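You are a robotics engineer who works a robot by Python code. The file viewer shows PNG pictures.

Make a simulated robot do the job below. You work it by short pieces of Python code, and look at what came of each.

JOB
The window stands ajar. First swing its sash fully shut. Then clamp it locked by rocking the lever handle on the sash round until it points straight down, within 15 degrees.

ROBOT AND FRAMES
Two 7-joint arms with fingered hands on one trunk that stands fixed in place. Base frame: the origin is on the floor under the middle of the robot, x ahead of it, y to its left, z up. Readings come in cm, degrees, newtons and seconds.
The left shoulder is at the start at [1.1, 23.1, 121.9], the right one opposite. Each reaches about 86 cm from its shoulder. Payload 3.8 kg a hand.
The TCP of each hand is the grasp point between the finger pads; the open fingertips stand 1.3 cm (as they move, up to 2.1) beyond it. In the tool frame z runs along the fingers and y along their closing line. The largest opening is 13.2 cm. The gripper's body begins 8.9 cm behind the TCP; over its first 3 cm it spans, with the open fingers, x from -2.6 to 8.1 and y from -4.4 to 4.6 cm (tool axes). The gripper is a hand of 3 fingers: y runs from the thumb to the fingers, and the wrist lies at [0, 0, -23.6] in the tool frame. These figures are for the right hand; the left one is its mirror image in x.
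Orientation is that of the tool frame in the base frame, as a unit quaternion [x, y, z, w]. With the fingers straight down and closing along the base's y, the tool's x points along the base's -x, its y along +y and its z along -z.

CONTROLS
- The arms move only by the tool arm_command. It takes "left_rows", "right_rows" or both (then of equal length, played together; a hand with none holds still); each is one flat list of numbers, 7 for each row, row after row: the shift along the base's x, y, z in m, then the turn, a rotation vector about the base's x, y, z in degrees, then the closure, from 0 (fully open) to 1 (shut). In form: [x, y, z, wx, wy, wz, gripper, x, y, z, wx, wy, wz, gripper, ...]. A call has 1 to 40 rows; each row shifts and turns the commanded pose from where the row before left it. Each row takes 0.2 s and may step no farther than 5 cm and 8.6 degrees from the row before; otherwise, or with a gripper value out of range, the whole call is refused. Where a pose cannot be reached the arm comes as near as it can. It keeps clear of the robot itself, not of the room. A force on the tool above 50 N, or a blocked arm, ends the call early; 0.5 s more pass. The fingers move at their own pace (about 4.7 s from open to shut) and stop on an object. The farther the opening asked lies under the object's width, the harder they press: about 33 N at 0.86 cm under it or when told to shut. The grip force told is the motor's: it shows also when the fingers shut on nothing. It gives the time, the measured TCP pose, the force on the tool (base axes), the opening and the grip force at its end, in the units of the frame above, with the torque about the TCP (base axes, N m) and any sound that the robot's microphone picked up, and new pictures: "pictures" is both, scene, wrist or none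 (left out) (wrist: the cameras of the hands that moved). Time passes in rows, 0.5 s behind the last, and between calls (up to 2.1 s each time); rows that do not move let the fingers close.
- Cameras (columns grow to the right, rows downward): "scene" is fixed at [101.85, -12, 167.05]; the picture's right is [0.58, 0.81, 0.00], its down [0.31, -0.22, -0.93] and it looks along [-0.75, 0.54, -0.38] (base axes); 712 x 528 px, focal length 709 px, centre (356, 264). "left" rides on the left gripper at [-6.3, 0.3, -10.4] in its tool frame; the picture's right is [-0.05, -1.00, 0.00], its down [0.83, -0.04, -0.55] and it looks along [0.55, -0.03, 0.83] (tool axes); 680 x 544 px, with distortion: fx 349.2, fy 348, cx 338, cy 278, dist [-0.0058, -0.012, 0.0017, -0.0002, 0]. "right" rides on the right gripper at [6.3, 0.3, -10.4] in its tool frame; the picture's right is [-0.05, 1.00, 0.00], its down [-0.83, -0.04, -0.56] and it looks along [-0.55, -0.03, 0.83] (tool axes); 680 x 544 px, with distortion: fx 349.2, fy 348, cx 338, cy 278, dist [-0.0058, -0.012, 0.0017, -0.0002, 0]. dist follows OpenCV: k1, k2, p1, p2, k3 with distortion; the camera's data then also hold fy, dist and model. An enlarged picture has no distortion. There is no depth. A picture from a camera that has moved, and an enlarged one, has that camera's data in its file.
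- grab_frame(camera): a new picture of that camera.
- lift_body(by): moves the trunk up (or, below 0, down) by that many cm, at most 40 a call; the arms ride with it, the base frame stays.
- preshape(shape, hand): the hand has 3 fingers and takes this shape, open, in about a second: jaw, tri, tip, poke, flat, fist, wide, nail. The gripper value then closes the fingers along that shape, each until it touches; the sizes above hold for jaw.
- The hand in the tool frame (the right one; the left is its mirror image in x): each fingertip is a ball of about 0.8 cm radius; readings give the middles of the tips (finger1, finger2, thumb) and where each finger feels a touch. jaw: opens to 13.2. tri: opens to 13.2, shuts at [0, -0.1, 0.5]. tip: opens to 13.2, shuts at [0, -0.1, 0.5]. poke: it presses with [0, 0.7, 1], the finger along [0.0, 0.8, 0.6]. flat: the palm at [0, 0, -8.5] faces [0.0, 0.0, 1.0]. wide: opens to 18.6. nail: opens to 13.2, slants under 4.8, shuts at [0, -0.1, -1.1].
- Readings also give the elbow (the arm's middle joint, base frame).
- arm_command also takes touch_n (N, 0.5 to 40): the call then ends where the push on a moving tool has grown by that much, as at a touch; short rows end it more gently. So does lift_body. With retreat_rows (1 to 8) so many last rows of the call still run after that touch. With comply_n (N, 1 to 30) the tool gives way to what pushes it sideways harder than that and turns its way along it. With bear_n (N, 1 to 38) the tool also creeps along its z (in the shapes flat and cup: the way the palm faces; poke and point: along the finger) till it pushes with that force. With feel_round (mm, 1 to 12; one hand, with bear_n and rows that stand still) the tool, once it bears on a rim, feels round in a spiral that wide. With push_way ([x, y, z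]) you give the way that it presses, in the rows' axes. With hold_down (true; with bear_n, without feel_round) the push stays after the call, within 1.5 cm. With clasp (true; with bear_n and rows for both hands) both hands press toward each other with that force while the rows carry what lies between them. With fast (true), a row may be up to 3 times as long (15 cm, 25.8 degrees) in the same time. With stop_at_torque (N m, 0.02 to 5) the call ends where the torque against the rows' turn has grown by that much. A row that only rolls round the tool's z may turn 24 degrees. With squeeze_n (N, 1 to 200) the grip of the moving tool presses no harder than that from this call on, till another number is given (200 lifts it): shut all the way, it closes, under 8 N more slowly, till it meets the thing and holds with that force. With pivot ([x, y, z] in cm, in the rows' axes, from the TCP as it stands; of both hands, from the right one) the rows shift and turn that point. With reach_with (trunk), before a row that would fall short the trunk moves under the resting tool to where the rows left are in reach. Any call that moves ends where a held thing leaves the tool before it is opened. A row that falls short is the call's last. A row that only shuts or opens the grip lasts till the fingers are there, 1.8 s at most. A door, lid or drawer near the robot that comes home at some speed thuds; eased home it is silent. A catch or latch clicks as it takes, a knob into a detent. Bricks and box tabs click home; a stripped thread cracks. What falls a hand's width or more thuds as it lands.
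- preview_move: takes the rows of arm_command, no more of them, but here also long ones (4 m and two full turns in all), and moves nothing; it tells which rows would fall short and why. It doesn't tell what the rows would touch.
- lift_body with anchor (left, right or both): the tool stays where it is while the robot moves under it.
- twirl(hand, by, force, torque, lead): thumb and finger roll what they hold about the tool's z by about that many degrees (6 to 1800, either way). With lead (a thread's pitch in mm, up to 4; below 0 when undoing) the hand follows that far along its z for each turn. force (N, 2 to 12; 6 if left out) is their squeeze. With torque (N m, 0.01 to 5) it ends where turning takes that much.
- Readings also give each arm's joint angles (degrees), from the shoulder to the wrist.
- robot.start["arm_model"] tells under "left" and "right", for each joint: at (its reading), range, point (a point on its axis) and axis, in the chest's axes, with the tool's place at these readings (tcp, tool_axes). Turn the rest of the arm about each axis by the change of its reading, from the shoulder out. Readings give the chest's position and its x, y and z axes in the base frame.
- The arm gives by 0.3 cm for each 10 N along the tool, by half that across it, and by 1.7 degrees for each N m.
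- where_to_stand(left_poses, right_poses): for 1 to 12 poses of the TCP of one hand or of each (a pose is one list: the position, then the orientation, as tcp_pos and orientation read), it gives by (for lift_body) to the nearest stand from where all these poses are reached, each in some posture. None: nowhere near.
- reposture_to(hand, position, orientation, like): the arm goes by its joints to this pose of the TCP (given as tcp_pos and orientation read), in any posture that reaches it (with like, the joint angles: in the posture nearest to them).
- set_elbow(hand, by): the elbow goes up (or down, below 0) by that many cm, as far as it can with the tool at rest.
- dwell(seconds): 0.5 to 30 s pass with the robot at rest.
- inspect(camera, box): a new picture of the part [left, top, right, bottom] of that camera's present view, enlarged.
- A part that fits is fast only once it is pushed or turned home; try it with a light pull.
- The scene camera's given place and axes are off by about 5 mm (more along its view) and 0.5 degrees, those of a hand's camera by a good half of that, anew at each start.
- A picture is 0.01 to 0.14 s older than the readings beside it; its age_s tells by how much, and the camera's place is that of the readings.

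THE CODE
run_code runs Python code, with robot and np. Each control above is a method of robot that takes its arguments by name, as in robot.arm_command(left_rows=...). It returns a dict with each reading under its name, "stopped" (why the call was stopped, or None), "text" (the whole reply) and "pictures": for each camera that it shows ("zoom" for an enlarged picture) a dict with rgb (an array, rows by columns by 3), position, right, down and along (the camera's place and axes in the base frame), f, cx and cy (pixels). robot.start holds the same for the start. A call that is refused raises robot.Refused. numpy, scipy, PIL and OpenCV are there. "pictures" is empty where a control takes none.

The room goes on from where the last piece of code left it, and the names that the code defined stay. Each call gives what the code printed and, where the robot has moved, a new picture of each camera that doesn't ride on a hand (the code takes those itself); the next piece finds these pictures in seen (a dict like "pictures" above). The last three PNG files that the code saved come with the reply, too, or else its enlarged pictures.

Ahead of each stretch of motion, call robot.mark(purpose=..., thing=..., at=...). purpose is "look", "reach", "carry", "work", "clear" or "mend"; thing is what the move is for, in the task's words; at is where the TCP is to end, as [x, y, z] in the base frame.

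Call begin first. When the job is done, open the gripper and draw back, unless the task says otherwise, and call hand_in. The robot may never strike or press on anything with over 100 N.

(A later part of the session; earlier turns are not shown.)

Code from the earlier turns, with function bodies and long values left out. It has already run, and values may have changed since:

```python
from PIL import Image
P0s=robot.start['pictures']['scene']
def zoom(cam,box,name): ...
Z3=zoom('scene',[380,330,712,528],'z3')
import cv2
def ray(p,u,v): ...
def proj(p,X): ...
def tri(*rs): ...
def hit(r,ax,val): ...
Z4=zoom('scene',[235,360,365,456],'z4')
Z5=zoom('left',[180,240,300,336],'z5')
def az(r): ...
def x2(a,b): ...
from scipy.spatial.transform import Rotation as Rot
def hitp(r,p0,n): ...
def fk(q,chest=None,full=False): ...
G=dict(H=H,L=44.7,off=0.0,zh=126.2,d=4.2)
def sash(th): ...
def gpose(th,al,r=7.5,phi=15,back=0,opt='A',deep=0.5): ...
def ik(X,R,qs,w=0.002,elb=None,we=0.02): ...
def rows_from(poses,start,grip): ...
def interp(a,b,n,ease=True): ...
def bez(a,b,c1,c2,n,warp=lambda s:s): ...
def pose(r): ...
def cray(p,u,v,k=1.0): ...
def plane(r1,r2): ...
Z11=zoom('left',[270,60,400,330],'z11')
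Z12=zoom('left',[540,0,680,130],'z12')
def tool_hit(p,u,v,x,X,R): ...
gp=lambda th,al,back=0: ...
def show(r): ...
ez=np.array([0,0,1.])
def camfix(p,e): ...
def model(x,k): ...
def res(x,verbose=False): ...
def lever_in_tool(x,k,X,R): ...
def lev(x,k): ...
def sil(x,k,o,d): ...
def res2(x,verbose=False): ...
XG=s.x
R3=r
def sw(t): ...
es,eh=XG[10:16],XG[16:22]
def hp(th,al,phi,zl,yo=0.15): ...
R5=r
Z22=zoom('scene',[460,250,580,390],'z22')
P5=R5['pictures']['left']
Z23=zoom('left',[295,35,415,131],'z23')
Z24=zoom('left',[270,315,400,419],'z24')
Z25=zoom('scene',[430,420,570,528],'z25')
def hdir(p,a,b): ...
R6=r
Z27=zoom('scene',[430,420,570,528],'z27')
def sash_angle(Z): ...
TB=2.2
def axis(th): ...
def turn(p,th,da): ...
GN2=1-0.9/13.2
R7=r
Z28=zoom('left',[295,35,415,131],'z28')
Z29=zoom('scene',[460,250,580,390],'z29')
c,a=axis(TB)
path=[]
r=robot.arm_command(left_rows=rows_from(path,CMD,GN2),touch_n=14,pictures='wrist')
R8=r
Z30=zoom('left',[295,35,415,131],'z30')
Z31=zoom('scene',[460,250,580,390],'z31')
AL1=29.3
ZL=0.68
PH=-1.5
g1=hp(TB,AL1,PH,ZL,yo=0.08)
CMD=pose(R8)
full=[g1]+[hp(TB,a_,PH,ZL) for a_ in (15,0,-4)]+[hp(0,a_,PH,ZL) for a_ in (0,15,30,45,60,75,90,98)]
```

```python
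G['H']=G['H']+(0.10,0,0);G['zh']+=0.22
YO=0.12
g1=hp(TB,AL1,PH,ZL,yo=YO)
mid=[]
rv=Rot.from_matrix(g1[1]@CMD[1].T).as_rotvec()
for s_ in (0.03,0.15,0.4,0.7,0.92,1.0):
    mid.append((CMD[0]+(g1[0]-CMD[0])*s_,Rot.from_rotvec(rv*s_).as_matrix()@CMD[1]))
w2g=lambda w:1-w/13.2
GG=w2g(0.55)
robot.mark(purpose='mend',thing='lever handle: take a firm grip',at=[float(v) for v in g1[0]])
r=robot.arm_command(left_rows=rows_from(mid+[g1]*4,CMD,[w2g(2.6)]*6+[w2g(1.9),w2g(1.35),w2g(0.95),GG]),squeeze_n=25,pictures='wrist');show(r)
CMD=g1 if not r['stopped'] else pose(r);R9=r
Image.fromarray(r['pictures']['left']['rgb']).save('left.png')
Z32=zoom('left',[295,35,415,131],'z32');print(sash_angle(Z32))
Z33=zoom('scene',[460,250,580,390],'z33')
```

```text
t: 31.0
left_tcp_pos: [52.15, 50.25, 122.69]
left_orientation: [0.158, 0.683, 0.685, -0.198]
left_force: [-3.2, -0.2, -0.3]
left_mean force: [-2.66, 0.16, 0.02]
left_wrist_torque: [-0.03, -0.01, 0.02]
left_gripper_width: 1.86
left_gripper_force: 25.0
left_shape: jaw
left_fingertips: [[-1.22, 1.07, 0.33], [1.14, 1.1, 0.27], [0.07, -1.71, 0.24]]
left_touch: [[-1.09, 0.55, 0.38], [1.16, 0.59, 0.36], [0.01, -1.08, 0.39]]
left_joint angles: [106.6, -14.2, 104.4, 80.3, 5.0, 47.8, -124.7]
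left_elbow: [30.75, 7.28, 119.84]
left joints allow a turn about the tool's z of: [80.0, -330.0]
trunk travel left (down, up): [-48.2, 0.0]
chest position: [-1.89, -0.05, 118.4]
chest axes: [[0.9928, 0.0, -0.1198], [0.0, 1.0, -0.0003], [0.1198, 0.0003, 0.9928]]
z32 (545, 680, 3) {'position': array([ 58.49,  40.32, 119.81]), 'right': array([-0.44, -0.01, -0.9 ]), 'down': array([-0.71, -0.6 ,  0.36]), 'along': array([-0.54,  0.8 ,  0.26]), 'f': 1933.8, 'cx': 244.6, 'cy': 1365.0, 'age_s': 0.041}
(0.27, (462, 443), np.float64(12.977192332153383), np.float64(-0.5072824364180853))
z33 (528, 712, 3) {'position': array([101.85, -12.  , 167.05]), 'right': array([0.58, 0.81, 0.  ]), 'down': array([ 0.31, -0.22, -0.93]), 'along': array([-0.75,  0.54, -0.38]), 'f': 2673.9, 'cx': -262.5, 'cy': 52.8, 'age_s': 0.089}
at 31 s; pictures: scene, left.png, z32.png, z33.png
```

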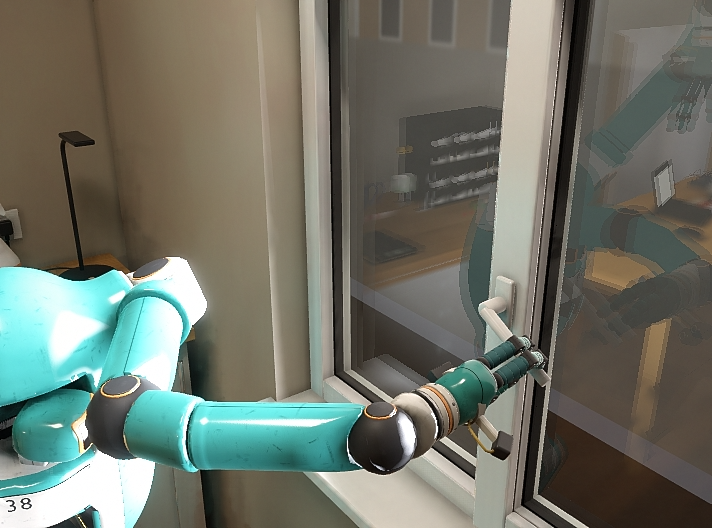

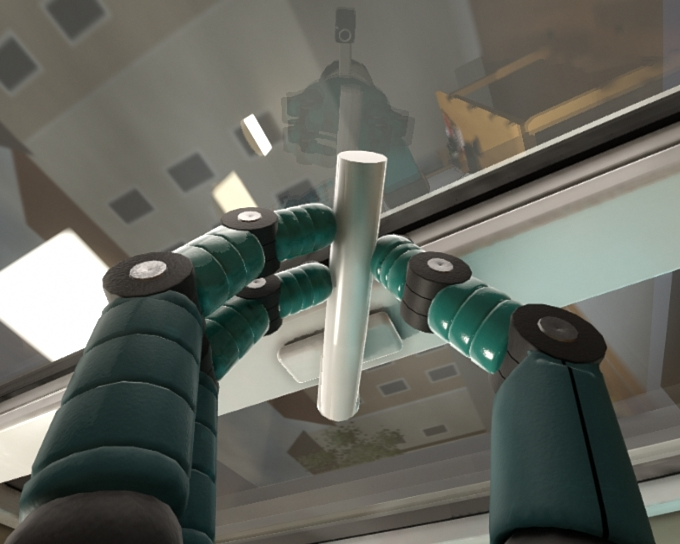

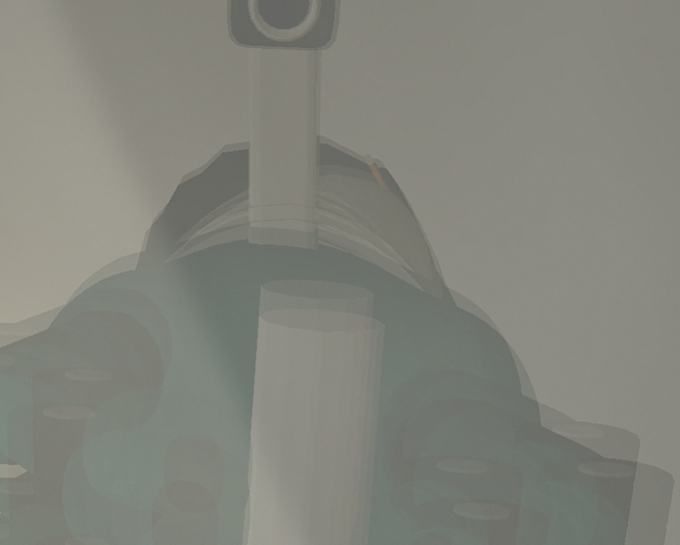

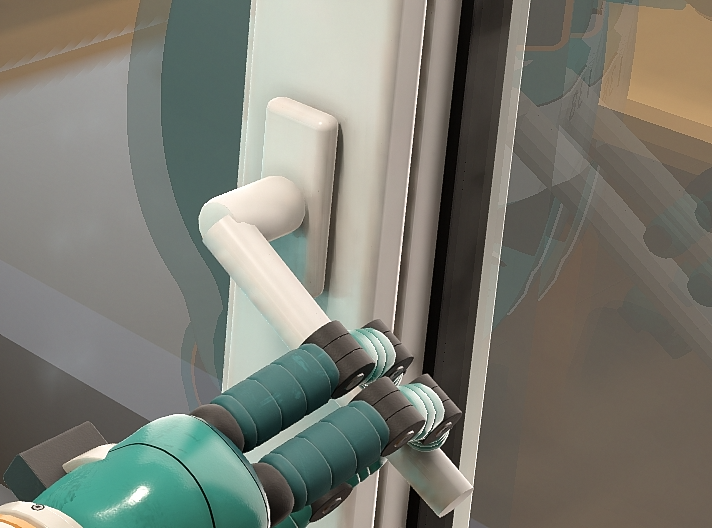

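```python
def angle_now():
    Z=robot.inspect(camera='left',box=[290,0,410,96])['pictures']['zoom'];return sash_angle(Z)
def lever_angle(Z,u_,v_,th):
    c,a=axis(th);P=hitp(ray(camfix(Z,es),u_,v_),c,a);d=P-(c-(0.1,0,0.22));return np.degrees(np.arctan2(-d[2],np.hypot(d[0],d[1])*np.sign(d[0]))),np.linalg.norm(d)
c,a=axis(TB)
das=np.cumsum([1,1.5]+[2]*13+[1.5,1]);print(das[-1])
path=[turn(CMD,TB,-d_) for d_ in das]
robot.mark(purpose='work',thing='lever handle: raise it to level so that the sash can shut fully',at=[float(v) for v in path[-1][0]])
r=robot.arm_command(left_rows=rows_from(path,CMD,GG),touch_n=22,pictures='wrist');show(r)
CMD=path[-1] if not r['stopped'] else pose(r);R10=r
Image.fromarray(r['pictures']['left']['rgb']).save('left.png')
print(angle_now())
Z34=zoom('scene',[460,250,580,390],'z34')
```

```text
31.0
t: 32.7
left_tcp_pos: [52.22, 50.18, 123.03]
left_orientation: [0.117, 0.698, 0.687, -0.164]
left_force: [-3.2, -3.5, -5.4]
left_wrist_torque: [-0.05, 0.07, 0.0]
left_gripper_width: 1.74
left_gripper_force: 25.0
left_shape: jaw
left_fingertips: [[-1.17, 0.6, 0.13], [1.13, 0.92, 0.23], [-0.02, -1.93, 0.36]]
left_touch: [[-1.1, 0.15, 0.35], [1.25, 0.42, 0.5], [-0.13, -1.31, 0.49]]
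left_joint angles: [106.5, -13.8, 103.4, 79.3, 7.2, 49.2, -120.7]
left_elbow: [30.62, 7.98, 120.3]
left joints allow a turn about the tool's z of: [80.0, -330.0]
trunk travel left (down, up): [-48.2, 0.0]
chest position: [-1.79, -0.04, 118.38]
chest axes: [[0.993, 0.0, -0.1184], [0.0, 1.0, 0.0003], [0.1184, -0.0003, 0.993]]
stopped in row 6 (left hand): the force on the tool changed by as much as was asked; the commanded pose now lies on the row's line, as far along as the tool got
(0.65, (269, 195), np.float64(2.128423367453403), np.float64(-0.29401743327223284))
z34 (528, 712, 3) {'position': array([101.85, -12.  , 167.05]), 'right': array([0.58, 0.81, 0.  ]), 'down': array([ 0.31, -0.22, -0.93]), 'along': array([-0.75,  0.54, -0.38]), 'f': 2673.9, 'cx': -262.5, 'cy': 52.8, 'age_s': 0.061}
at 33 s; pictures: scene, left.png, z34.png
```

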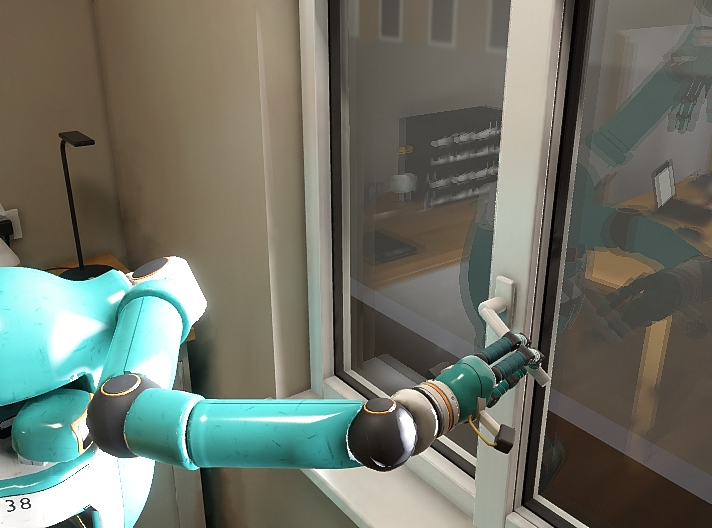

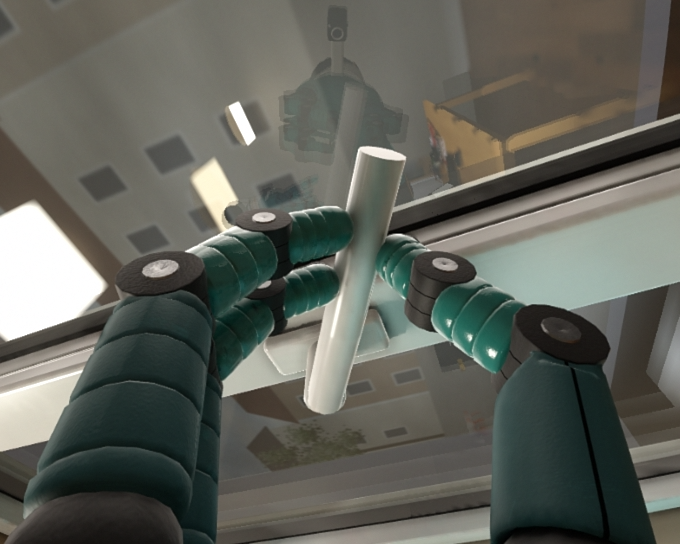

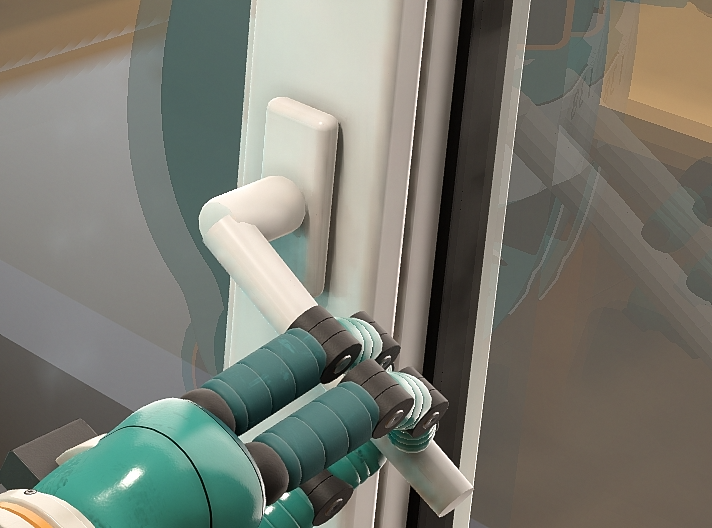

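```python
def shift(A,B,box):
    l,t,r_,b=box
    f=lambda Z:cv2.GaussianBlur(cv2.cvtColor(Z['rgb'][t:b,l:r_],cv2.COLOR_RGB2GRAY).astype(np.float32),(0,0),1.2)
    W=np.eye(2,3,dtype=np.float32)
    try:
        cc,W=cv2.findTransformECC(f(A),f(B),W,cv2.MOTION_TRANSLATION,(3,200,1e-7));return np.r_[W[:,2],cc]
    except Exception as e:return None
for nm,Z in (('11N,lift12',Z29),('3N',Z31),('0N',Z33),('3.5N after 22',Z34)):
    print(nm,'plate',shift(Z22,Z,(255,85,350,165)),'tip',shift(Z22,Z,(432,478,469,524)),'refl',shift(Z22,Z,(600,70,710,150)))
print('rail 3->13N',shift(Z25,Z27,(360,340,620,520)),'refl',shift(Z25,Z27,(580,60,700,280)))
# frame and keeper
P3=R3['pictures']['left']
print('mullion front',tri(ray(camfix(Z3,es),248,490),ray(camfix(P3,eh),637,68)),'back',tri(ray(camfix(Z3,es),313,453),ray(camfix(P3,eh),590,57),ray(camfix(Z12,eh),392,206)))
print('frame corner',tri(ray(camfix(Z4,es),416,158),ray(camfix(Z5,eh),222,256)))
print('keeper',tri(ray(camfix(P0s,es),523,275),ray(camfix(Z11,eh),281,294)))
Image.fromarray(cv2.resize(P0s['rgb'][255:325,490:560],None,fx=12,fy=12,interpolation=cv2.INTER_CUBIC)).save('k1.png')
Image.fromarray(cv2.resize(Z11['rgb'][240:350,240:420],None,fx=6,fy=6,interpolation=cv2.INTER_CUBIC)).save('k2.png')
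Z35=zoom('scene',[440,0,712,200],'z35')
```

```text
11N,lift12 plate [0.03 0.02 1.  ] tip [ 0.02 -0.12  0.99] refl [-6.2  -3.07  0.87]
3N plate [0.02 0.01 1.  ] tip [ 0.05 -0.1   0.99] refl [-4.67 -2.41  0.83]
0N plate [-0.15  0.23  0.99] tip [-0.62  0.62  0.87] refl [-1.4   0.1   0.96]
3.5N after 22 plate [-0.01 -0.01  1.  ] tip [-0.28  0.34  0.89] refl [-0.42  0.28  0.95]
rail 3->13N [0.01 0.02 1.  ] refl [ 0.59 -0.16  1.  ]
mullion front (array([42.62, 58.09, 88.7 ]), [0.22, 0.22]) back (array([41.76, 66.36, 87.38]), [0.28, 0.12, 0.19])
frame corner (array([-11.77,  57.79,  84.1 ]), [0.04, 0.04])
keeper (array([ 41.95,  60.29, 128.81]), [0.05, 0.05])
z35 (528, 712, 3) {'position': array([101.85, -12.  , 167.05]), 'right': array([0.58, 0.81, 0.  ]), 'down': array([ 0.31, -0.22, -0.93]), 'along': array([-0.75,  0.54, -0.38]), 'f': 1855.9, 'cx': -219.9, 'cy': 691.1, 'age_s': 0.061}
at 33 s; pictures: k1.png, k2.png, z35.png
```

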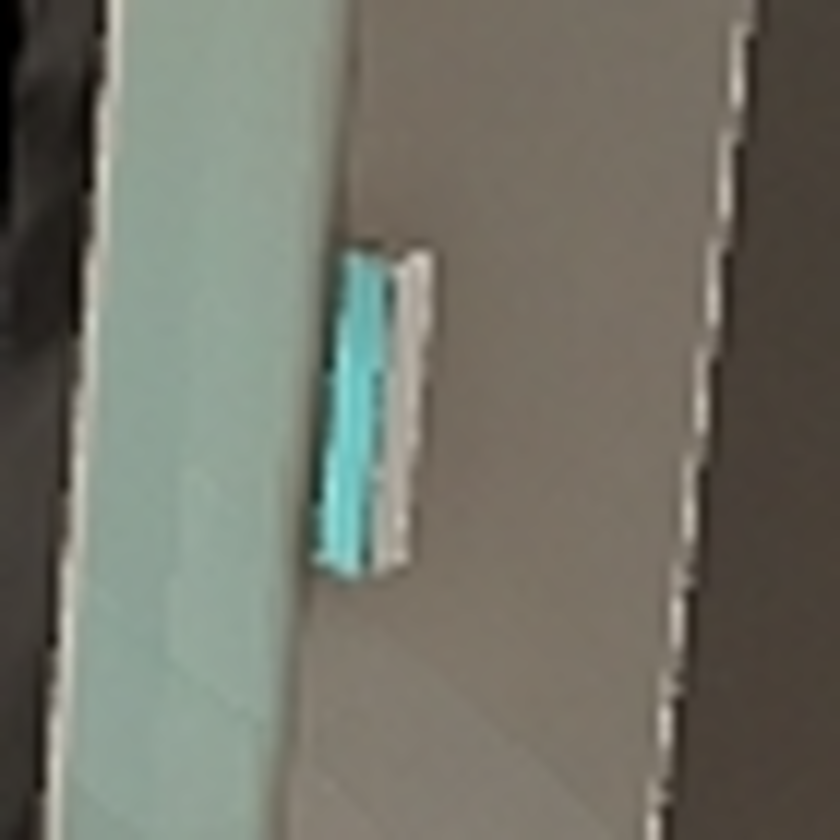

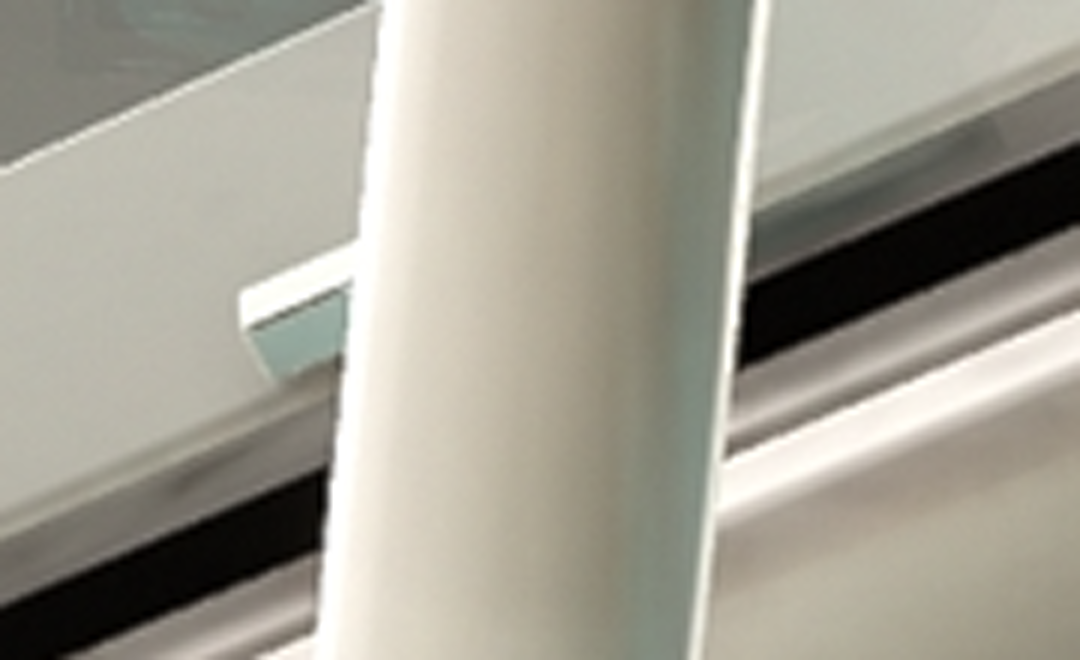

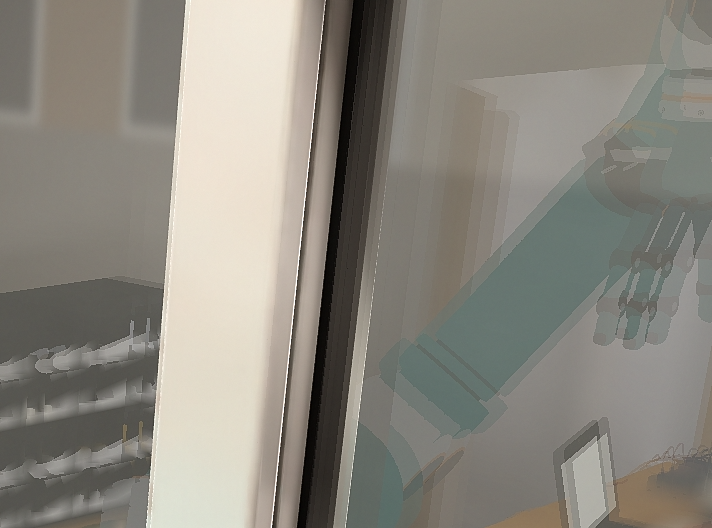

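```python
from scipy.ndimage import map_coordinates,gaussian_filter
def fitline(Z,a,b,w=4,n=40):
    g=gaussian_filter(Z['rgb'].astype(float).mean(2),1.0);a=np.array(a,float);b=np.array(b,float)
    t=(b-a)/np.linalg.norm(b-a);nn=np.array([-t[1],t[0]]);ss=np.arange(-w,w+.01,0.1);S=np.linspace(0,1,n);off=[]
    for s_ in S:
        p=a+(b-a)*s_+ss[:,None]*nn;v=map_coordinates(g,[p[:,1],p[:,0]],order=3,mode='nearest')
        off.append(ss[np.argmax(abs(np.gradient(v)))])
    off=np.array(off);k=np.ones(n,bool)
    for _ in range(3):
        c=np.polyfit(S[k],off[k],1);e=off-np.polyval(c,S);k=abs(e)<max(0.25,2*e[k].std())
    return a+nn*np.polyval(c,0),b+nn*np.polyval(c,1),round(e[k].std(),2)
Zc=camfix(Z27,es)
for nm,a_,b_ in [('fixed gasket',(3,124),(228,290)),('fixed spacer',(3,57),(232,225)),('frame/sill',(3,310),(220,478)),('sash gasket',(465,420),(616,524)),('sash spacer top',(546,367),(708,475)),('sash spacer low',(524,385),(708,509)),('sash rail',(432,454),(528,523))]:
    p,q,e=fitline(Z27,a_,b_);print(nm,p,q,e,round(hdir(Zc,p,q),2),round(hdir(Z27,p,q),2))
Z36=zoom('scene',[300,350,600,528],'z36')
# lever vs the stile's edge, in the sash's plane
Pc=camfix(P5,eh);c,a=axis(2.2)
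def inpl(Z,uv,dd):return hitp(ray(camfix(Z,eh),*uv),c+a*dd,a)
p,q,e=fitline(Z24,(3,387),(230,306));p2,q2,e2=fitline(Z24,(465,223),(676,148))
v=inpl(Z24,q2,4.4)-inpl(Z24,p,4.4);l=inpl(Z23,(348,414),0)-inpl(Z24,(348,347),0)
print(v,l,np.degrees(np.arccos(v@l/np.linalg.norm(v)/np.linalg.norm(l))),e,e2)
```

```text
fixed gasket [  3.96 122.7 ] [227.93 290.09] 0.04 0.01 0.36
fixed spacer [ 2.49 57.69] [232.32 224.57] 0.04 0.02 0.38
frame/sill [  3.87 308.88] [217.39 481.37] 0.1 0.04 0.36
sash gasket [465.13 419.82] [616.   523.99] 0.04 2.17 2.53
sash spacer top [547.11 365.33] [709.53 472.7 ] 0.04 2.18 2.56
sash spacer low [523.9  385.15] [708.17 508.75] 0.05 2.16 2.53
sash rail [432.81 452.87] [529.37 521.09] 0.05 2.11 2.47
z36 (528, 712, 3) {'position': array([101.85, -12.  , 167.05]), 'right': array([0.58, 0.81, 0.  ]), 'down': array([ 0.31, -0.22, -0.93]), 'along': array([-0.75,  0.54, -0.38]), 'f': 1682.7, 'cx': 132.9, 'cy': -98.6, 'age_s': 0.061}
[ 0.1   0.   -9.52] [10.78  0.41 -6.04] 60.16845965752175 0.05 0.05
at 33 s; pictures: z36.png
```

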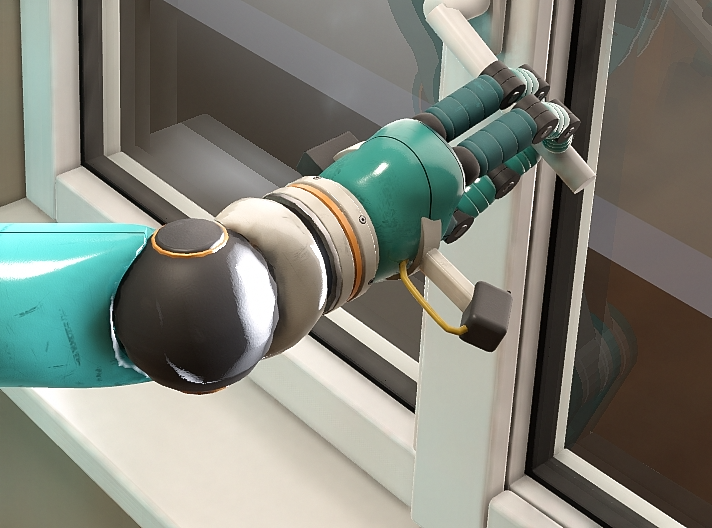

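```python
def edge(Z,a,b,w=5,n=200):
    g=gaussian_filter(Z['rgb'].astype(float).mean(2),1.0);a=np.array(a,float);b=np.array(b,float)
    t=(b-a)/np.linalg.norm(b-a);nn=np.array([-t[1],t[0]]);ss=np.arange(-w,w+.001,0.01)
    P=a+(b-a)*np.linspace(0,1,n)[:,None,None]+ss[None,:,None]*nn
    v=map_coordinates(g,[P[...,1],P[...,0]],order=3,mode='nearest').mean(0);return ss[np.argmax(abs(np.gradient(v)))]
lines={'gasket':((461,10),(444,230)),'spacer':((529,10),(498,290)),'spacerL':((515,10),(487,290)),'tipend':((445,515),(470,492)),'tiplow':((425,499),(438,514)),'tipup':((452,460),(468,482)),'refl':((648,94),(708,114)),'refl2':((530,43),(552,45))}
fl={k:fitline(Z22,*v)[:2] for k,v in lines.items()}
print(list(lines))
for nm,Z in (('3.4N',Z22),('11N,lift12',Z29),('3N',Z31),('0N',Z33),('3.5N after 22',Z34)):
    print(nm.ljust(14),np.array([edge(Z,*fl[k],w=2.5) for k in lines]))
```

```text
['gasket', 'spacer', 'spacerL', 'tipend', 'tiplow', 'tipup', 'refl', 'refl2']
3.4N           [ 0.38  0.01  2.5  -0.6  -0.   -0.   -2.5  -0.  ]
11N,lift12     [ 0.37  0.01  2.5  -0.62 -0.04 -0.   -2.5  -0.02]
3N             [ 0.38  0.01  2.5  -0.59 -0.05 -0.04 -1.16 -0.  ]
0N             [ 0.6   0.24  2.5  -0.45  0.16  0.1  -1.61  0.99]
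3.5N after 22  [ 0.38  0.01  0.16 -0.42 -0.08 -0.14 -1.61 -0.01]
at 33 s; pictures: none, as the robot has not moved
```

```python
X,R=pose(R10)
dd=min(np.arange(0,11,0.05),key=lambda d_:np.linalg.norm(turn(g1,TB,-d_)[0]-X))
dr=-np.degrees(Rot.from_matrix(R@g1[1].T).as_rotvec())
print(dd,dr,turn(g1,TB,-dd)[0]-X)
CMD=(turn(g1,TB,-dd)[0],turn(g1,TB,-dr[1])[1])
path=[]
for i in range(1,8):
    s_=i/7;path.append((turn(g1,TB,-dd+(6+dd)*s_)[0],turn(g1,TB,-dr[1]+(3+dr[1])*s_)[1]))
robot.mark(purpose='work',thing='lever handle: feel which way it turns',at=[float(v) for v in path[-1][0]])
r=robot.arm_command(left_rows=rows_from(path,CMD,GG),pictures='wrist');show(r)
CMD=path[-1] if not r['stopped'] else pose(r);R11=r;print(CMD[0])
Image.fromarray(r['pictures']['left']['rgb']).save('left.png')
Z37=zoom('scene',[460,250,580,390],'z37')
print(np.array([edge(Z37,*fl[k],w=2.5) for k in lines]))
```

```text
2.6 [ 0.44  6.39 -0.37] [ 0.17  0.01 -0.08]
t: 35.3
left_tcp_pos: [51.96, 49.75, 122.49]
left_orientation: [0.178, 0.68, 0.679, -0.212]
left_force: [0.5, -2.9, 0.9]
left_wrist_torque: [0.01, 0.02, 0.01]
left_gripper_width: 1.6
left_gripper_force: 5.0
left_shape: jaw
left_fingertips: [[-1.13, 1.36, 0.41], [1.2, 1.3, 0.38], [-0.08, -1.41, 0.26]]
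left_touch: [[-1.17, 0.8, 0.84], [1.11, 0.73, 0.67], [0.02, -0.63, 0.67]]
left_joint angles: [107.1, -15.4, 105.1, 81.7, 4.7, 46.9, -127.2]
left_elbow: [30.37, 7.1, 120.1]
left joints allow a turn about the tool's z of: [70.0, -340.0]
trunk travel left (down, up): [-48.2, 0.0]
chest position: [-1.8, -0.03, 118.36]
chest axes: [[0.9928, 0.0, -0.1199], [0.0, 1.0, 0.0002], [0.1199, -0.0002, 0.9928]]
stopped in row 7 (left hand): the held thing left the tool; the commanded pose is now the measured one
[ 51.96  49.75 122.49]
z37 (528, 712, 3) {'position': array([101.85, -12.  , 167.05]), 'right': array([0.58, 0.81, 0.  ]), 'down': array([ 0.31, -0.22, -0.93]), 'along': array([-0.75,  0.54, -0.38]), 'f': 2673.9, 'cx': -262.5, 'cy': 52.8, 'age_s': 0.099}
[ 0.39  0.01  2.5  -0.4  -0.08 -0.13 -2.5   1.  ]
at 35 s; pictures: scene, left.png, z37.png
```

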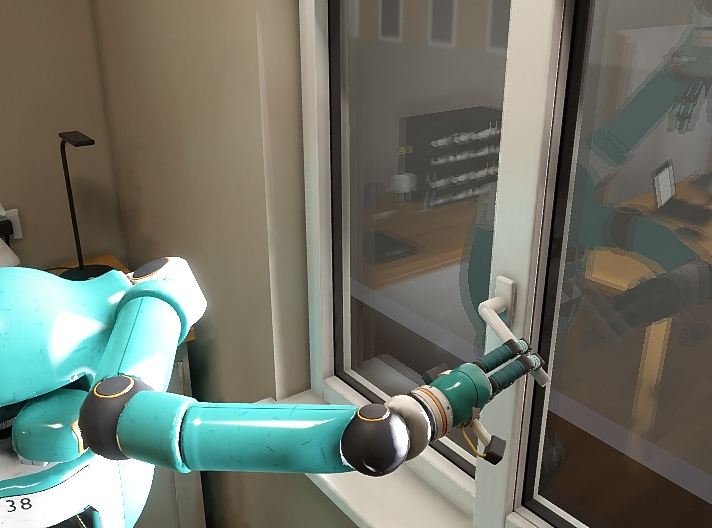

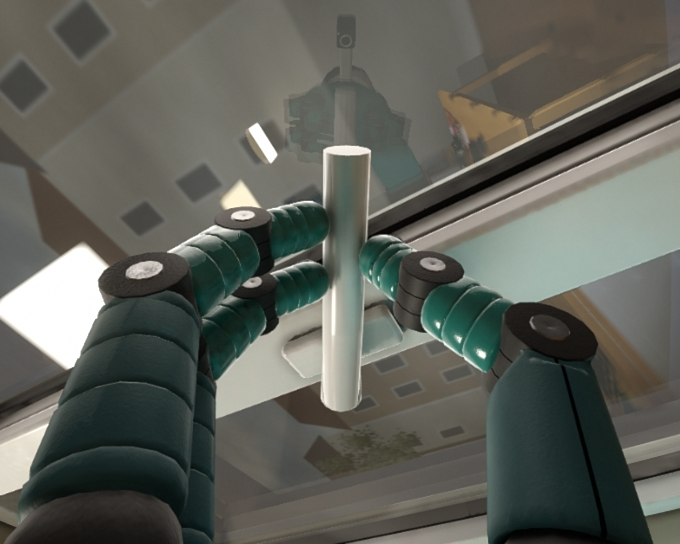

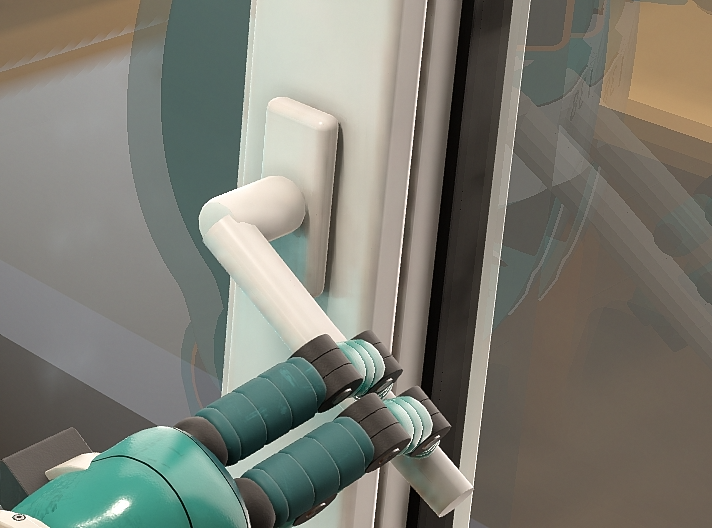

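```python
RG=10.5;GW=w2g(7.5)
def pp(th,al,yl,zl,beta=0,r=None,phi=0,roll=0):
    # tool pose with the lever's axis at tool (y,z)=(yl,zl); beta>0 leans the wrist to the fingers' side
    P,R=gpose(th,al,r=r or RG,phi=phi,deep=0)
    R=R@Rot.from_rotvec([0,0,np.radians(roll)]).as_matrix()@Rot.from_rotvec([np.radians(beta),0,0]).as_matrix()
    return P-R@np.array([0,yl,zl]),R
sm=lambda s:(lambda s:3*s*s-2*s**3)(np.clip(s,0,1))
CMD=pose(R11)
e0=pp(TB,AL1,-3.2,-2.8)
dt=e0[1].T@(e0[0]-CMD[0]);rv=Rot.from_matrix(e0[1]@CMD[1].T).as_rotvec();print(dt,np.degrees(rv))
path=[]
for i in range(1,13):
    path.append((CMD[0]+e0[1]@(dt*np.array([sm((i-1)/9),np.clip((i-3)/9,0,1)**1.3,sm(i/11)])),Rot.from_rotvec(rv*sm(i/10)).as_matrix()@CMD[1]))
als=AL1-np.cumsum([2]*17+[1.5,1])
path+=[pp(TB,a_,-3.2,-2.8,roll=min(8,AL1-a_)) for a_ in als];print(als[-1],path[-1][0])
rest=[pp(0,als[-1],-3.2,-2.8,roll=8)]+[pp(0,a_,3.7,-2.4,beta=8,r=9.8,roll=-6) for a_ in (0,20,40,60,80,95,104)]
print(rest[-1][0],rest[-1][0]-23.6*rest[-1][1][:,2])
print(robot.preview_move(left_rows=rows_from(path+rest,CMD,GW))['text'])
# distance to the glass from the mirror image of the lever's tip
o,d=ray(camfix(Z32,eh),321,321);c,a=axis(TB);Tt=gpose(TB,AL1,r=12.4,deep=0)[0]-(0.1,0,0.22)
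t=np.linalg.lstsq(np.c_[a,-d],o-Tt,rcond=None)[0];print('glass behind the lever',t[0]/2,'by width',(1.52*Z32['f']/126/(d@Z32['along'])*d+o-Tt)@a/2)
```

```text
[-1.26  3.27  3.9 ] [-0.57 -2.73 -0.49]
-7.199999999999999 [ 54.25  53.74 131.59]
[ 37.37  54.07 118.12] [ 40.62  30.7  117.66]
every row is in reach
left fingertips at the last pose, as now bent (base frame): [[38.4, 54.8, 116.8], [38.6, 54.8, 119.2], [35.8, 54.3, 118.4]]
glass behind the lever 9.06411527386036 by width 7.873475436796663
at 35 s; pictures: scene
```

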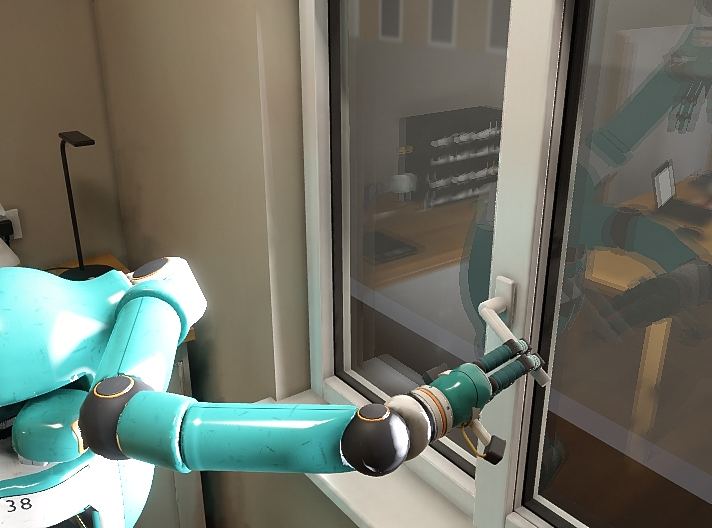

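```python
robot.mark(purpose='work',thing='lever handle: raise it to level so that the sash can shut fully',at=[float(v) for v in path[-1][0]])
r=robot.arm_command(left_rows=rows_from(path,CMD,GW),touch_n=30,squeeze_n=200,pictures='wrist');show(r)
LASTPATH=path
CMD=path[-1] if not r['stopped'] else pose(r);R12=r;print(CMD[0])
Image.fromarray(r['pictures']['left']['rgb']).save('left.png')
Z38=zoom('scene',[460,250,580,390],'z38')
print(np.array([edge(Z38,*fl[k],w=2.5) for k in lines]))
```

```text
t: 42.3
left_tcp_pos: [54.4, 54.05, 130.22]
left_orientation: [-0.006, 0.704, 0.71, -0.02]
left_force: [-3.8, -0.9, -28.7]
left_wrist_torque: [0.78, 0.13, -0.08]
left_gripper_width: 7.62
left_gripper_force: 0.1
left_shape: jaw
left_fingertips: [[-1.23, 4.52, 0.55], [1.21, 4.57, 0.53], [-0.08, -4.47, 0.39]]
left_touch: [-, -, [0.0, -4.63, -2.82]]
left_joint angles: [108.5, -4.4, 97.0, 70.7, 12.2, 48.4, -108.8]
left_elbow: [32.5, 12.12, 123.24]
left joints allow a turn about the tool's z of: [90.0, -310.0]
trunk travel left (down, up): [-48.2, 0.0]
chest position: [-1.61, 0.14, 118.38]
chest axes: [[0.9926, -0.0002, -0.1218], [0.0, 1.0, -0.0015], [0.1218, 0.0015, 0.9926]]
[ 54.25  53.74 131.59]
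z38 (528, 712, 3) {'position': array([101.85, -12.  , 167.05]), 'right': array([0.58, 0.81, 0.  ]), 'down': array([ 0.31, -0.22, -0.93]), 'along': array([-0.75,  0.54, -0.38]), 'f': 2673.9, 'cx': -262.5, 'cy': 52.8, 'age_s': 0.07}
[-0.53 -0.93  2.5  -2.5   2.5  -1.   -2.5  -1.57]
at 42 s; pictures: scene, left.png, z38.png
```

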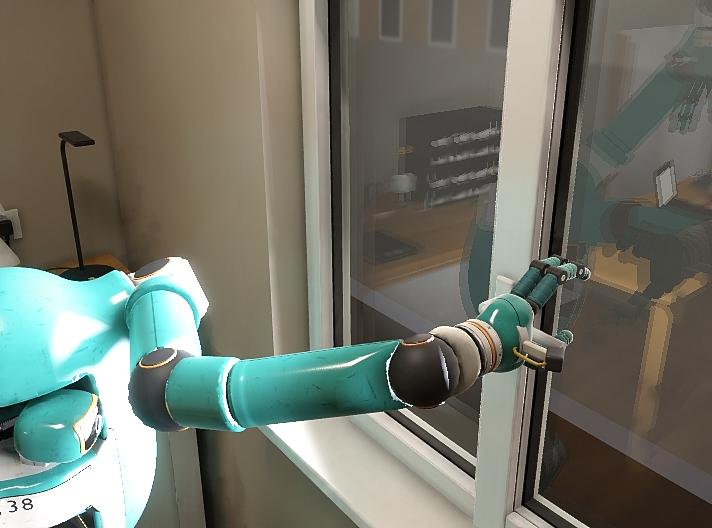

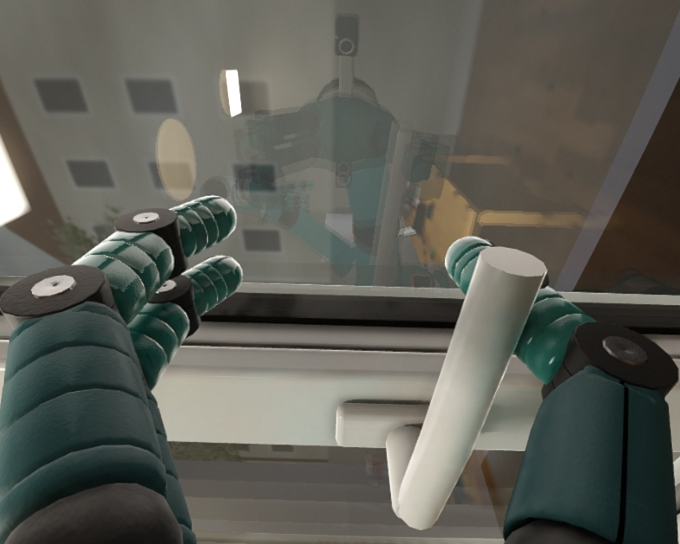

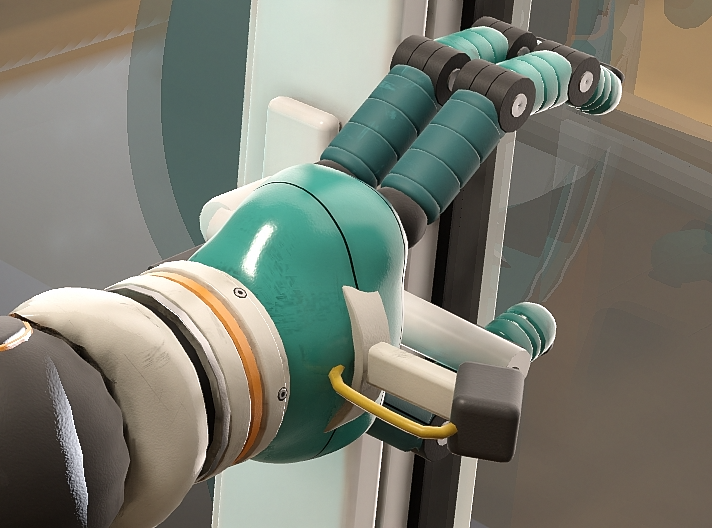

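```python
AU=als[-1]
ths=[1.9,1.5,1.1,0.7,0.35,0.0,-0.3,-0.6]
path=[pp(t,AU,-3.2,-2.8,roll=8) for t in ths]
robot.mark(purpose='work',thing='sash: swing it fully shut by its handle',at=[float(v) for v in path[-1][0]])
r=robot.arm_command(left_rows=rows_from(path,CMD,GW),pictures='wrist');show(r)
CMD=path[-1] if not r['stopped'] else pose(r);R13=r;print(CMD[0])
Image.fromarray(r['pictures']['left']['rgb']).save('left.png')
print(angle_now())
Z39=zoom('scene',[430,420,570,528],'z39')
```

```text
t: 44.4
left_tcp_pos: [54.49, 55.54, 130.63]
left_orientation: [0.011, 0.7, 0.714, -0.004]
left_force: [0.2, -0.1, -26.1]
left_wrist_torque: [1.06, -0.05, 0.02]
left_gripper_width: 7.37
left_gripper_force: 0.2
left_shape: jaw
left_fingertips: [[-1.23, 4.52, 0.55], [1.21, 4.57, 0.53], [-0.04, -4.49, 0.49]]
left_touch: [-, -, [-0.01, -5.01, -4.12]]
left_joint angles: [108.7, -4.1, 97.4, 73.9, 12.7, 42.2, -109.7]
left_elbow: [32.72, 12.07, 123.09]
left joints allow a turn about the tool's z of: [100.0, -310.0]
trunk travel left (down, up): [-48.2, 0.0]
chest position: [-1.6, 0.13, 118.38]
chest axes: [[0.9926, -0.0002, -0.1217], [0.0, 1.0, -0.0014], [0.1217, 0.0014, 0.9926]]
[ 54.14  55.36 131.59]
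(0.33, (349, 385), np.float64(1.6524581920425814), np.float64(-0.5641357787366141))
z39 (528, 712, 3) {'position': array([101.85, -12.  , 167.05]), 'right': array([0.58, 0.81, 0.  ]), 'down': array([ 0.31, -0.22, -0.93]), 'along': array([-0.75,  0.54, -0.38]), 'f': 3466.2, 'cx': -348.0, 'cy': -762.7, 'age_s': 0.109}
at 44 s; pictures: scene, left.png, z39.png
```

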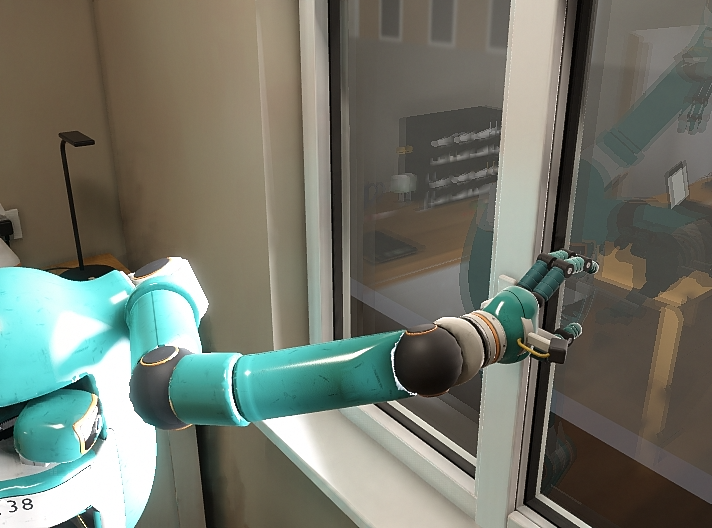

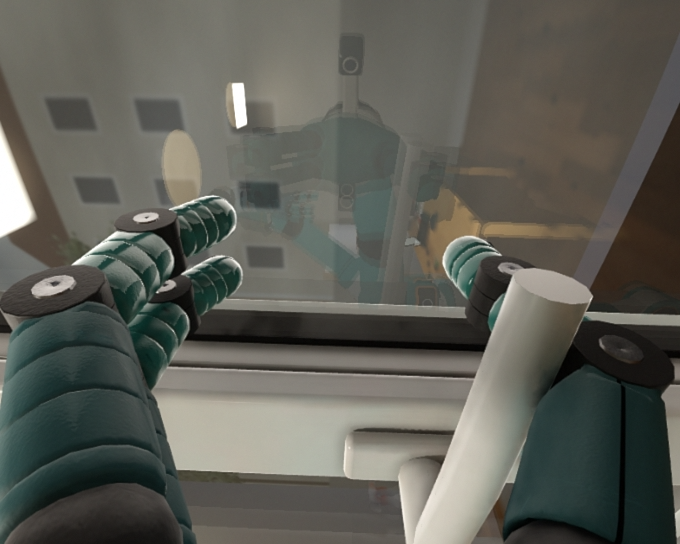

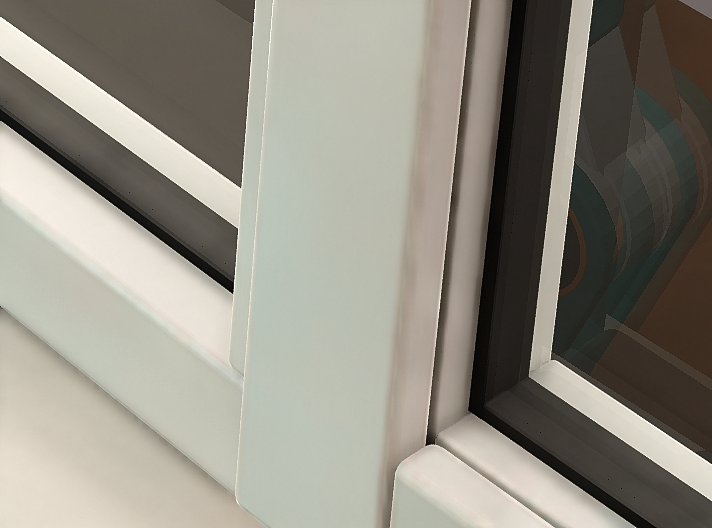

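```python
def theta_scene(Z):
    # shift of the sash's lower inner corner against the picture at the old stop (2.15 deg)
    tp=cv2.cvtColor(Z27['rgb'][370:480,440:535],cv2.COLOR_RGB2GRAY);m=cv2.matchTemplate(cv2.cvtColor(Z['rgb'],cv2.COLOR_RGB2GRAY),tp,cv2.TM_CCOEFF_NORMED);_,sc,_,loc=cv2.minMaxLoc(m)
    Zc=camfix(Z27,es);c,a=axis(TB);P=hitp(ray(Zc,459,416),c+a*7.3,a)
    f=lambda t:proj(Zc,G['H']+Rot.from_rotvec([0,0,np.radians(t-2.15)]).apply(P-G['H']))-(459,416)
    t=min(np.arange(-1,4,0.01),key=lambda t:np.linalg.norm(f(t)-(loc[0]-440,loc[1]-370)));return round(t,2),round(sc,2),(loc[0]-440,loc[1]-370)
print(theta_scene(Z39))
c,a=axis(0)
path=[(CMD[0]+a*d_,CMD[1]) for d_ in (0.25,0.55,0.85,1.1,1.35,1.55,1.75,1.9)]
robot.mark(purpose='work',thing='sash: swing it fully shut by its handle',at=[float(v) for v in path[-1][0]])
r=robot.arm_command(left_rows=rows_from(path,CMD,GW),pictures='wrist');show(r)
CMD=path[-1] if not r['stopped'] else pose(r);R14=r;print(CMD[0])
Image.fromarray(r['pictures']['left']['rgb']).save('left.png')
Z40=zoom('scene',[430,420,570,528],'z40');print(theta_scene(Z40))
```

```text
(np.float64(1.54), 0.99, (10, -5))
t: 46.3
left_tcp_pos: [54.3, 56.81, 130.68]
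left_orientation: [0.015, 0.703, 0.711, -0.002]
left_force: [-2.0, -13.5, -25.9]
left_wrist_torque: [0.59, 0.08, -0.12]
left_gripper_width: 7.59
left_gripper_force: 0.0
left_shape: jaw
left_fingertips: [[-1.23, 4.52, 0.55], [1.21, 4.57, 0.53], [0.01, -4.67, 0.43]]
left_touch: [-, -, [-0.09, -4.95, -5.07]]
left_joint angles: [109.0, -2.3, 98.0, 73.4, 13.1, 40.8, -110.7]
left_elbow: [32.93, 12.92, 124.08]
left joints allow a turn about the tool's z of: [100.0, -310.0]
trunk travel left (down, up): [-48.2, 0.0]
chest position: [-1.59, -0.01, 118.3]
chest axes: [[0.9926, 0.0, -0.1216], [0.0, 1.0, 0.0003], [0.1216, -0.0003, 0.9926]]
[ 54.14  57.26 131.59]
z40 (528, 712, 3) {'position': array([101.85, -12.  , 167.05]), 'right': array([0.58, 0.81, 0.  ]), 'down': array([ 0.31, -0.22, -0.93]), 'along': array([-0.75,  0.54, -0.38]), 'f': 3466.2, 'cx': -348.0, 'cy': -762.7, 'age_s': 0.065}
(np.float64(-0.08), 0.98, (37, -17))
at 46 s; pictures: scene, left.png, z40.png
```

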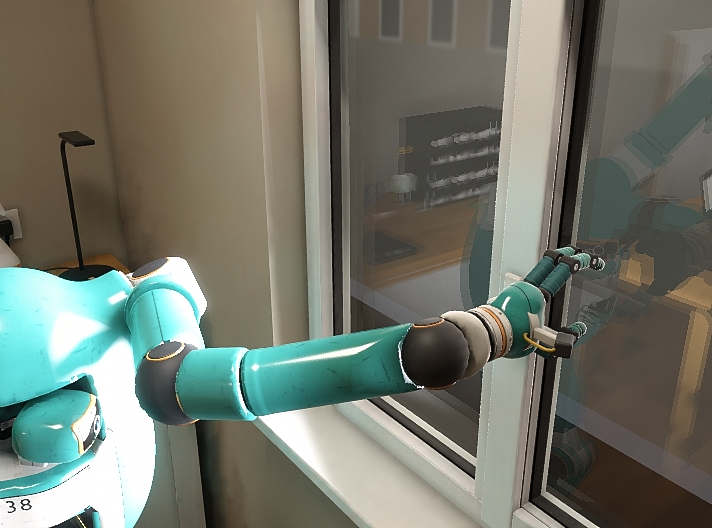

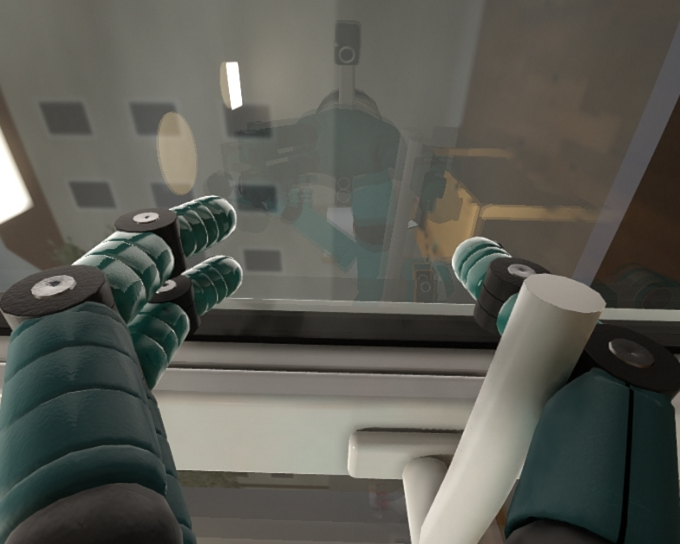

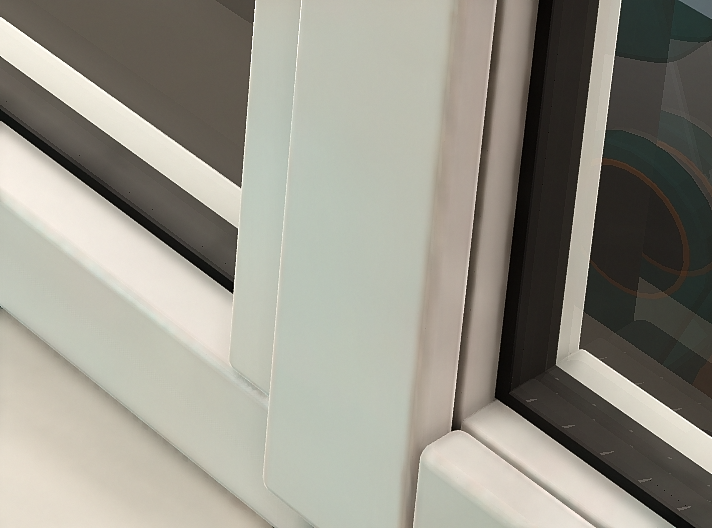

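```python
BETA=20;RD=9.7;A0=3.0
def dn(al,inw=0.7,roll=-7.5):
    X,R=pp(0,al,3.7,-2.1,beta=BETA,r=RD,roll=roll);return X+np.array([0,inw-0.05,0]),R
e1=dn(A0-1.5,0,1.5)
rv=Rot.from_matrix(e1[1]@CMD[1].T).as_rotvec();dv=e1[0]-CMD[0];print(dv,np.degrees(rv))
path=[]
for s_ in (0.04,0.11,0.2,0.32,0.45,0.58,0.7,0.8,0.88,0.95,1.0):
    path.append((CMD[0]+dv*np.array([s_,s_**1.3,s_]),Rot.from_rotvec(rv*s_).as_matrix()@CMD[1]))
for da in (0.5,2.5,4.5,6.5,8.5,10.5,12.5):
    f=min(1,da/8.5);path.append(dn(A0+da,0.7*f,-7.5*f))
AC=A0+12.5
Lv=gpose(0,A0,r=10,deep=0)[0]
print(np.array([p[1].T@(Lv-p[0]) for p in path[:12]]))
full=path+[dn(a_) for a_ in (30,45,60,75,90,100)]
pv=robot.preview_move(left_rows=rows_from(full,CMD,GW))['text'];print(pv)
if 'every row' in pv:
    robot.mark(purpose='work',thing='lever handle: rock it round until it points straight down',at=[float(v) for v in dn(90)[0]])
    r=robot.arm_command(left_rows=rows_from(path,CMD,GW),pictures='wrist');show(r)
    CMD=path[-1] if not r['stopped'] else pose(r);R15=r;print(CMD[0])
    Image.fromarray(r['pictures']['left']['rgb']).save('left.png')
    Z41=zoom('scene',[430,420,570,528],'z41');print(theta_scene(Z41))
```

```text
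[-0.97 -4.39 -8.96] [-19.98   2.28   1.26]
[[ 0.3  -4.76 -4.92]
 [ 0.24 -4.24 -4.64]
 [ 0.16 -3.56 -4.27]
 [ 0.07 -2.61 -3.78]
 [-0.02 -1.54 -3.29]
 [-0.1  -0.42 -2.86]
 [-0.17  0.65 -2.52]
 [-0.22  1.57 -2.28]
 [-0.26  2.32 -2.13]
 [-0.29  2.99 -2.03]
 [-0.3   3.48 -1.97]
 [-0.3   3.78 -2.12]]
every row is in reach
left fingertips at the last pose, as now bent (base frame): [[41.7, 55.7, 116.4], [41.9, 55.7, 118.8], [33.1, 52.4, 117.9]]
t: 50.4
left_tcp_pos: [52.47, 53.46, 121.34]
left_orientation: [0.039, 0.816, 0.574, -0.053]
left_force: [0.7, 0.6, 21.3]
left_wrist_torque: [-0.23, -0.15, 0.06]
left_gripper_width: 8.21
left_gripper_force: 0.1
left_shape: jaw
left_fingertips: [[-1.29, 5.2, 0.38], [1.21, 4.89, 0.48], [0.01, -4.67, 0.43]]
left_touch: [[-1.11, 5.54, -2.98], [1.1, 5.36, -2.86], -]
left_joint angles: [116.2, -3.5, 112.3, 75.8, 19.3, 49.3, -121.0]
left_elbow: [31.75, 11.36, 127.11]
left joints allow a turn about the tool's z of: [80.0, -320.0]
trunk travel left (down, up): [-48.2, 0.0]
chest position: [-1.99, -0.03, 118.27]
chest axes: [[0.993, 0.0001, -0.1178], [0.0, 1.0, 0.0011], [0.1178, -0.0011, 0.993]]
[ 52.46  53.57 120.32]
z41 (528, 712, 3) {'position': array([101.85, -12.  , 167.05]), 'right': array([0.58, 0.81, 0.  ]), 'down': array([ 0.31, -0.22, -0.93]), 'along': array([-0.75,  0.54, -0.38]), 'f': 3466.2, 'cx': -348.0, 'cy': -762.7, 'age_s': 0.099}
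(np.float64(-0.08), 0.98, (37, -17))
at 51 s; pictures: scene, left.png, z41.png
```

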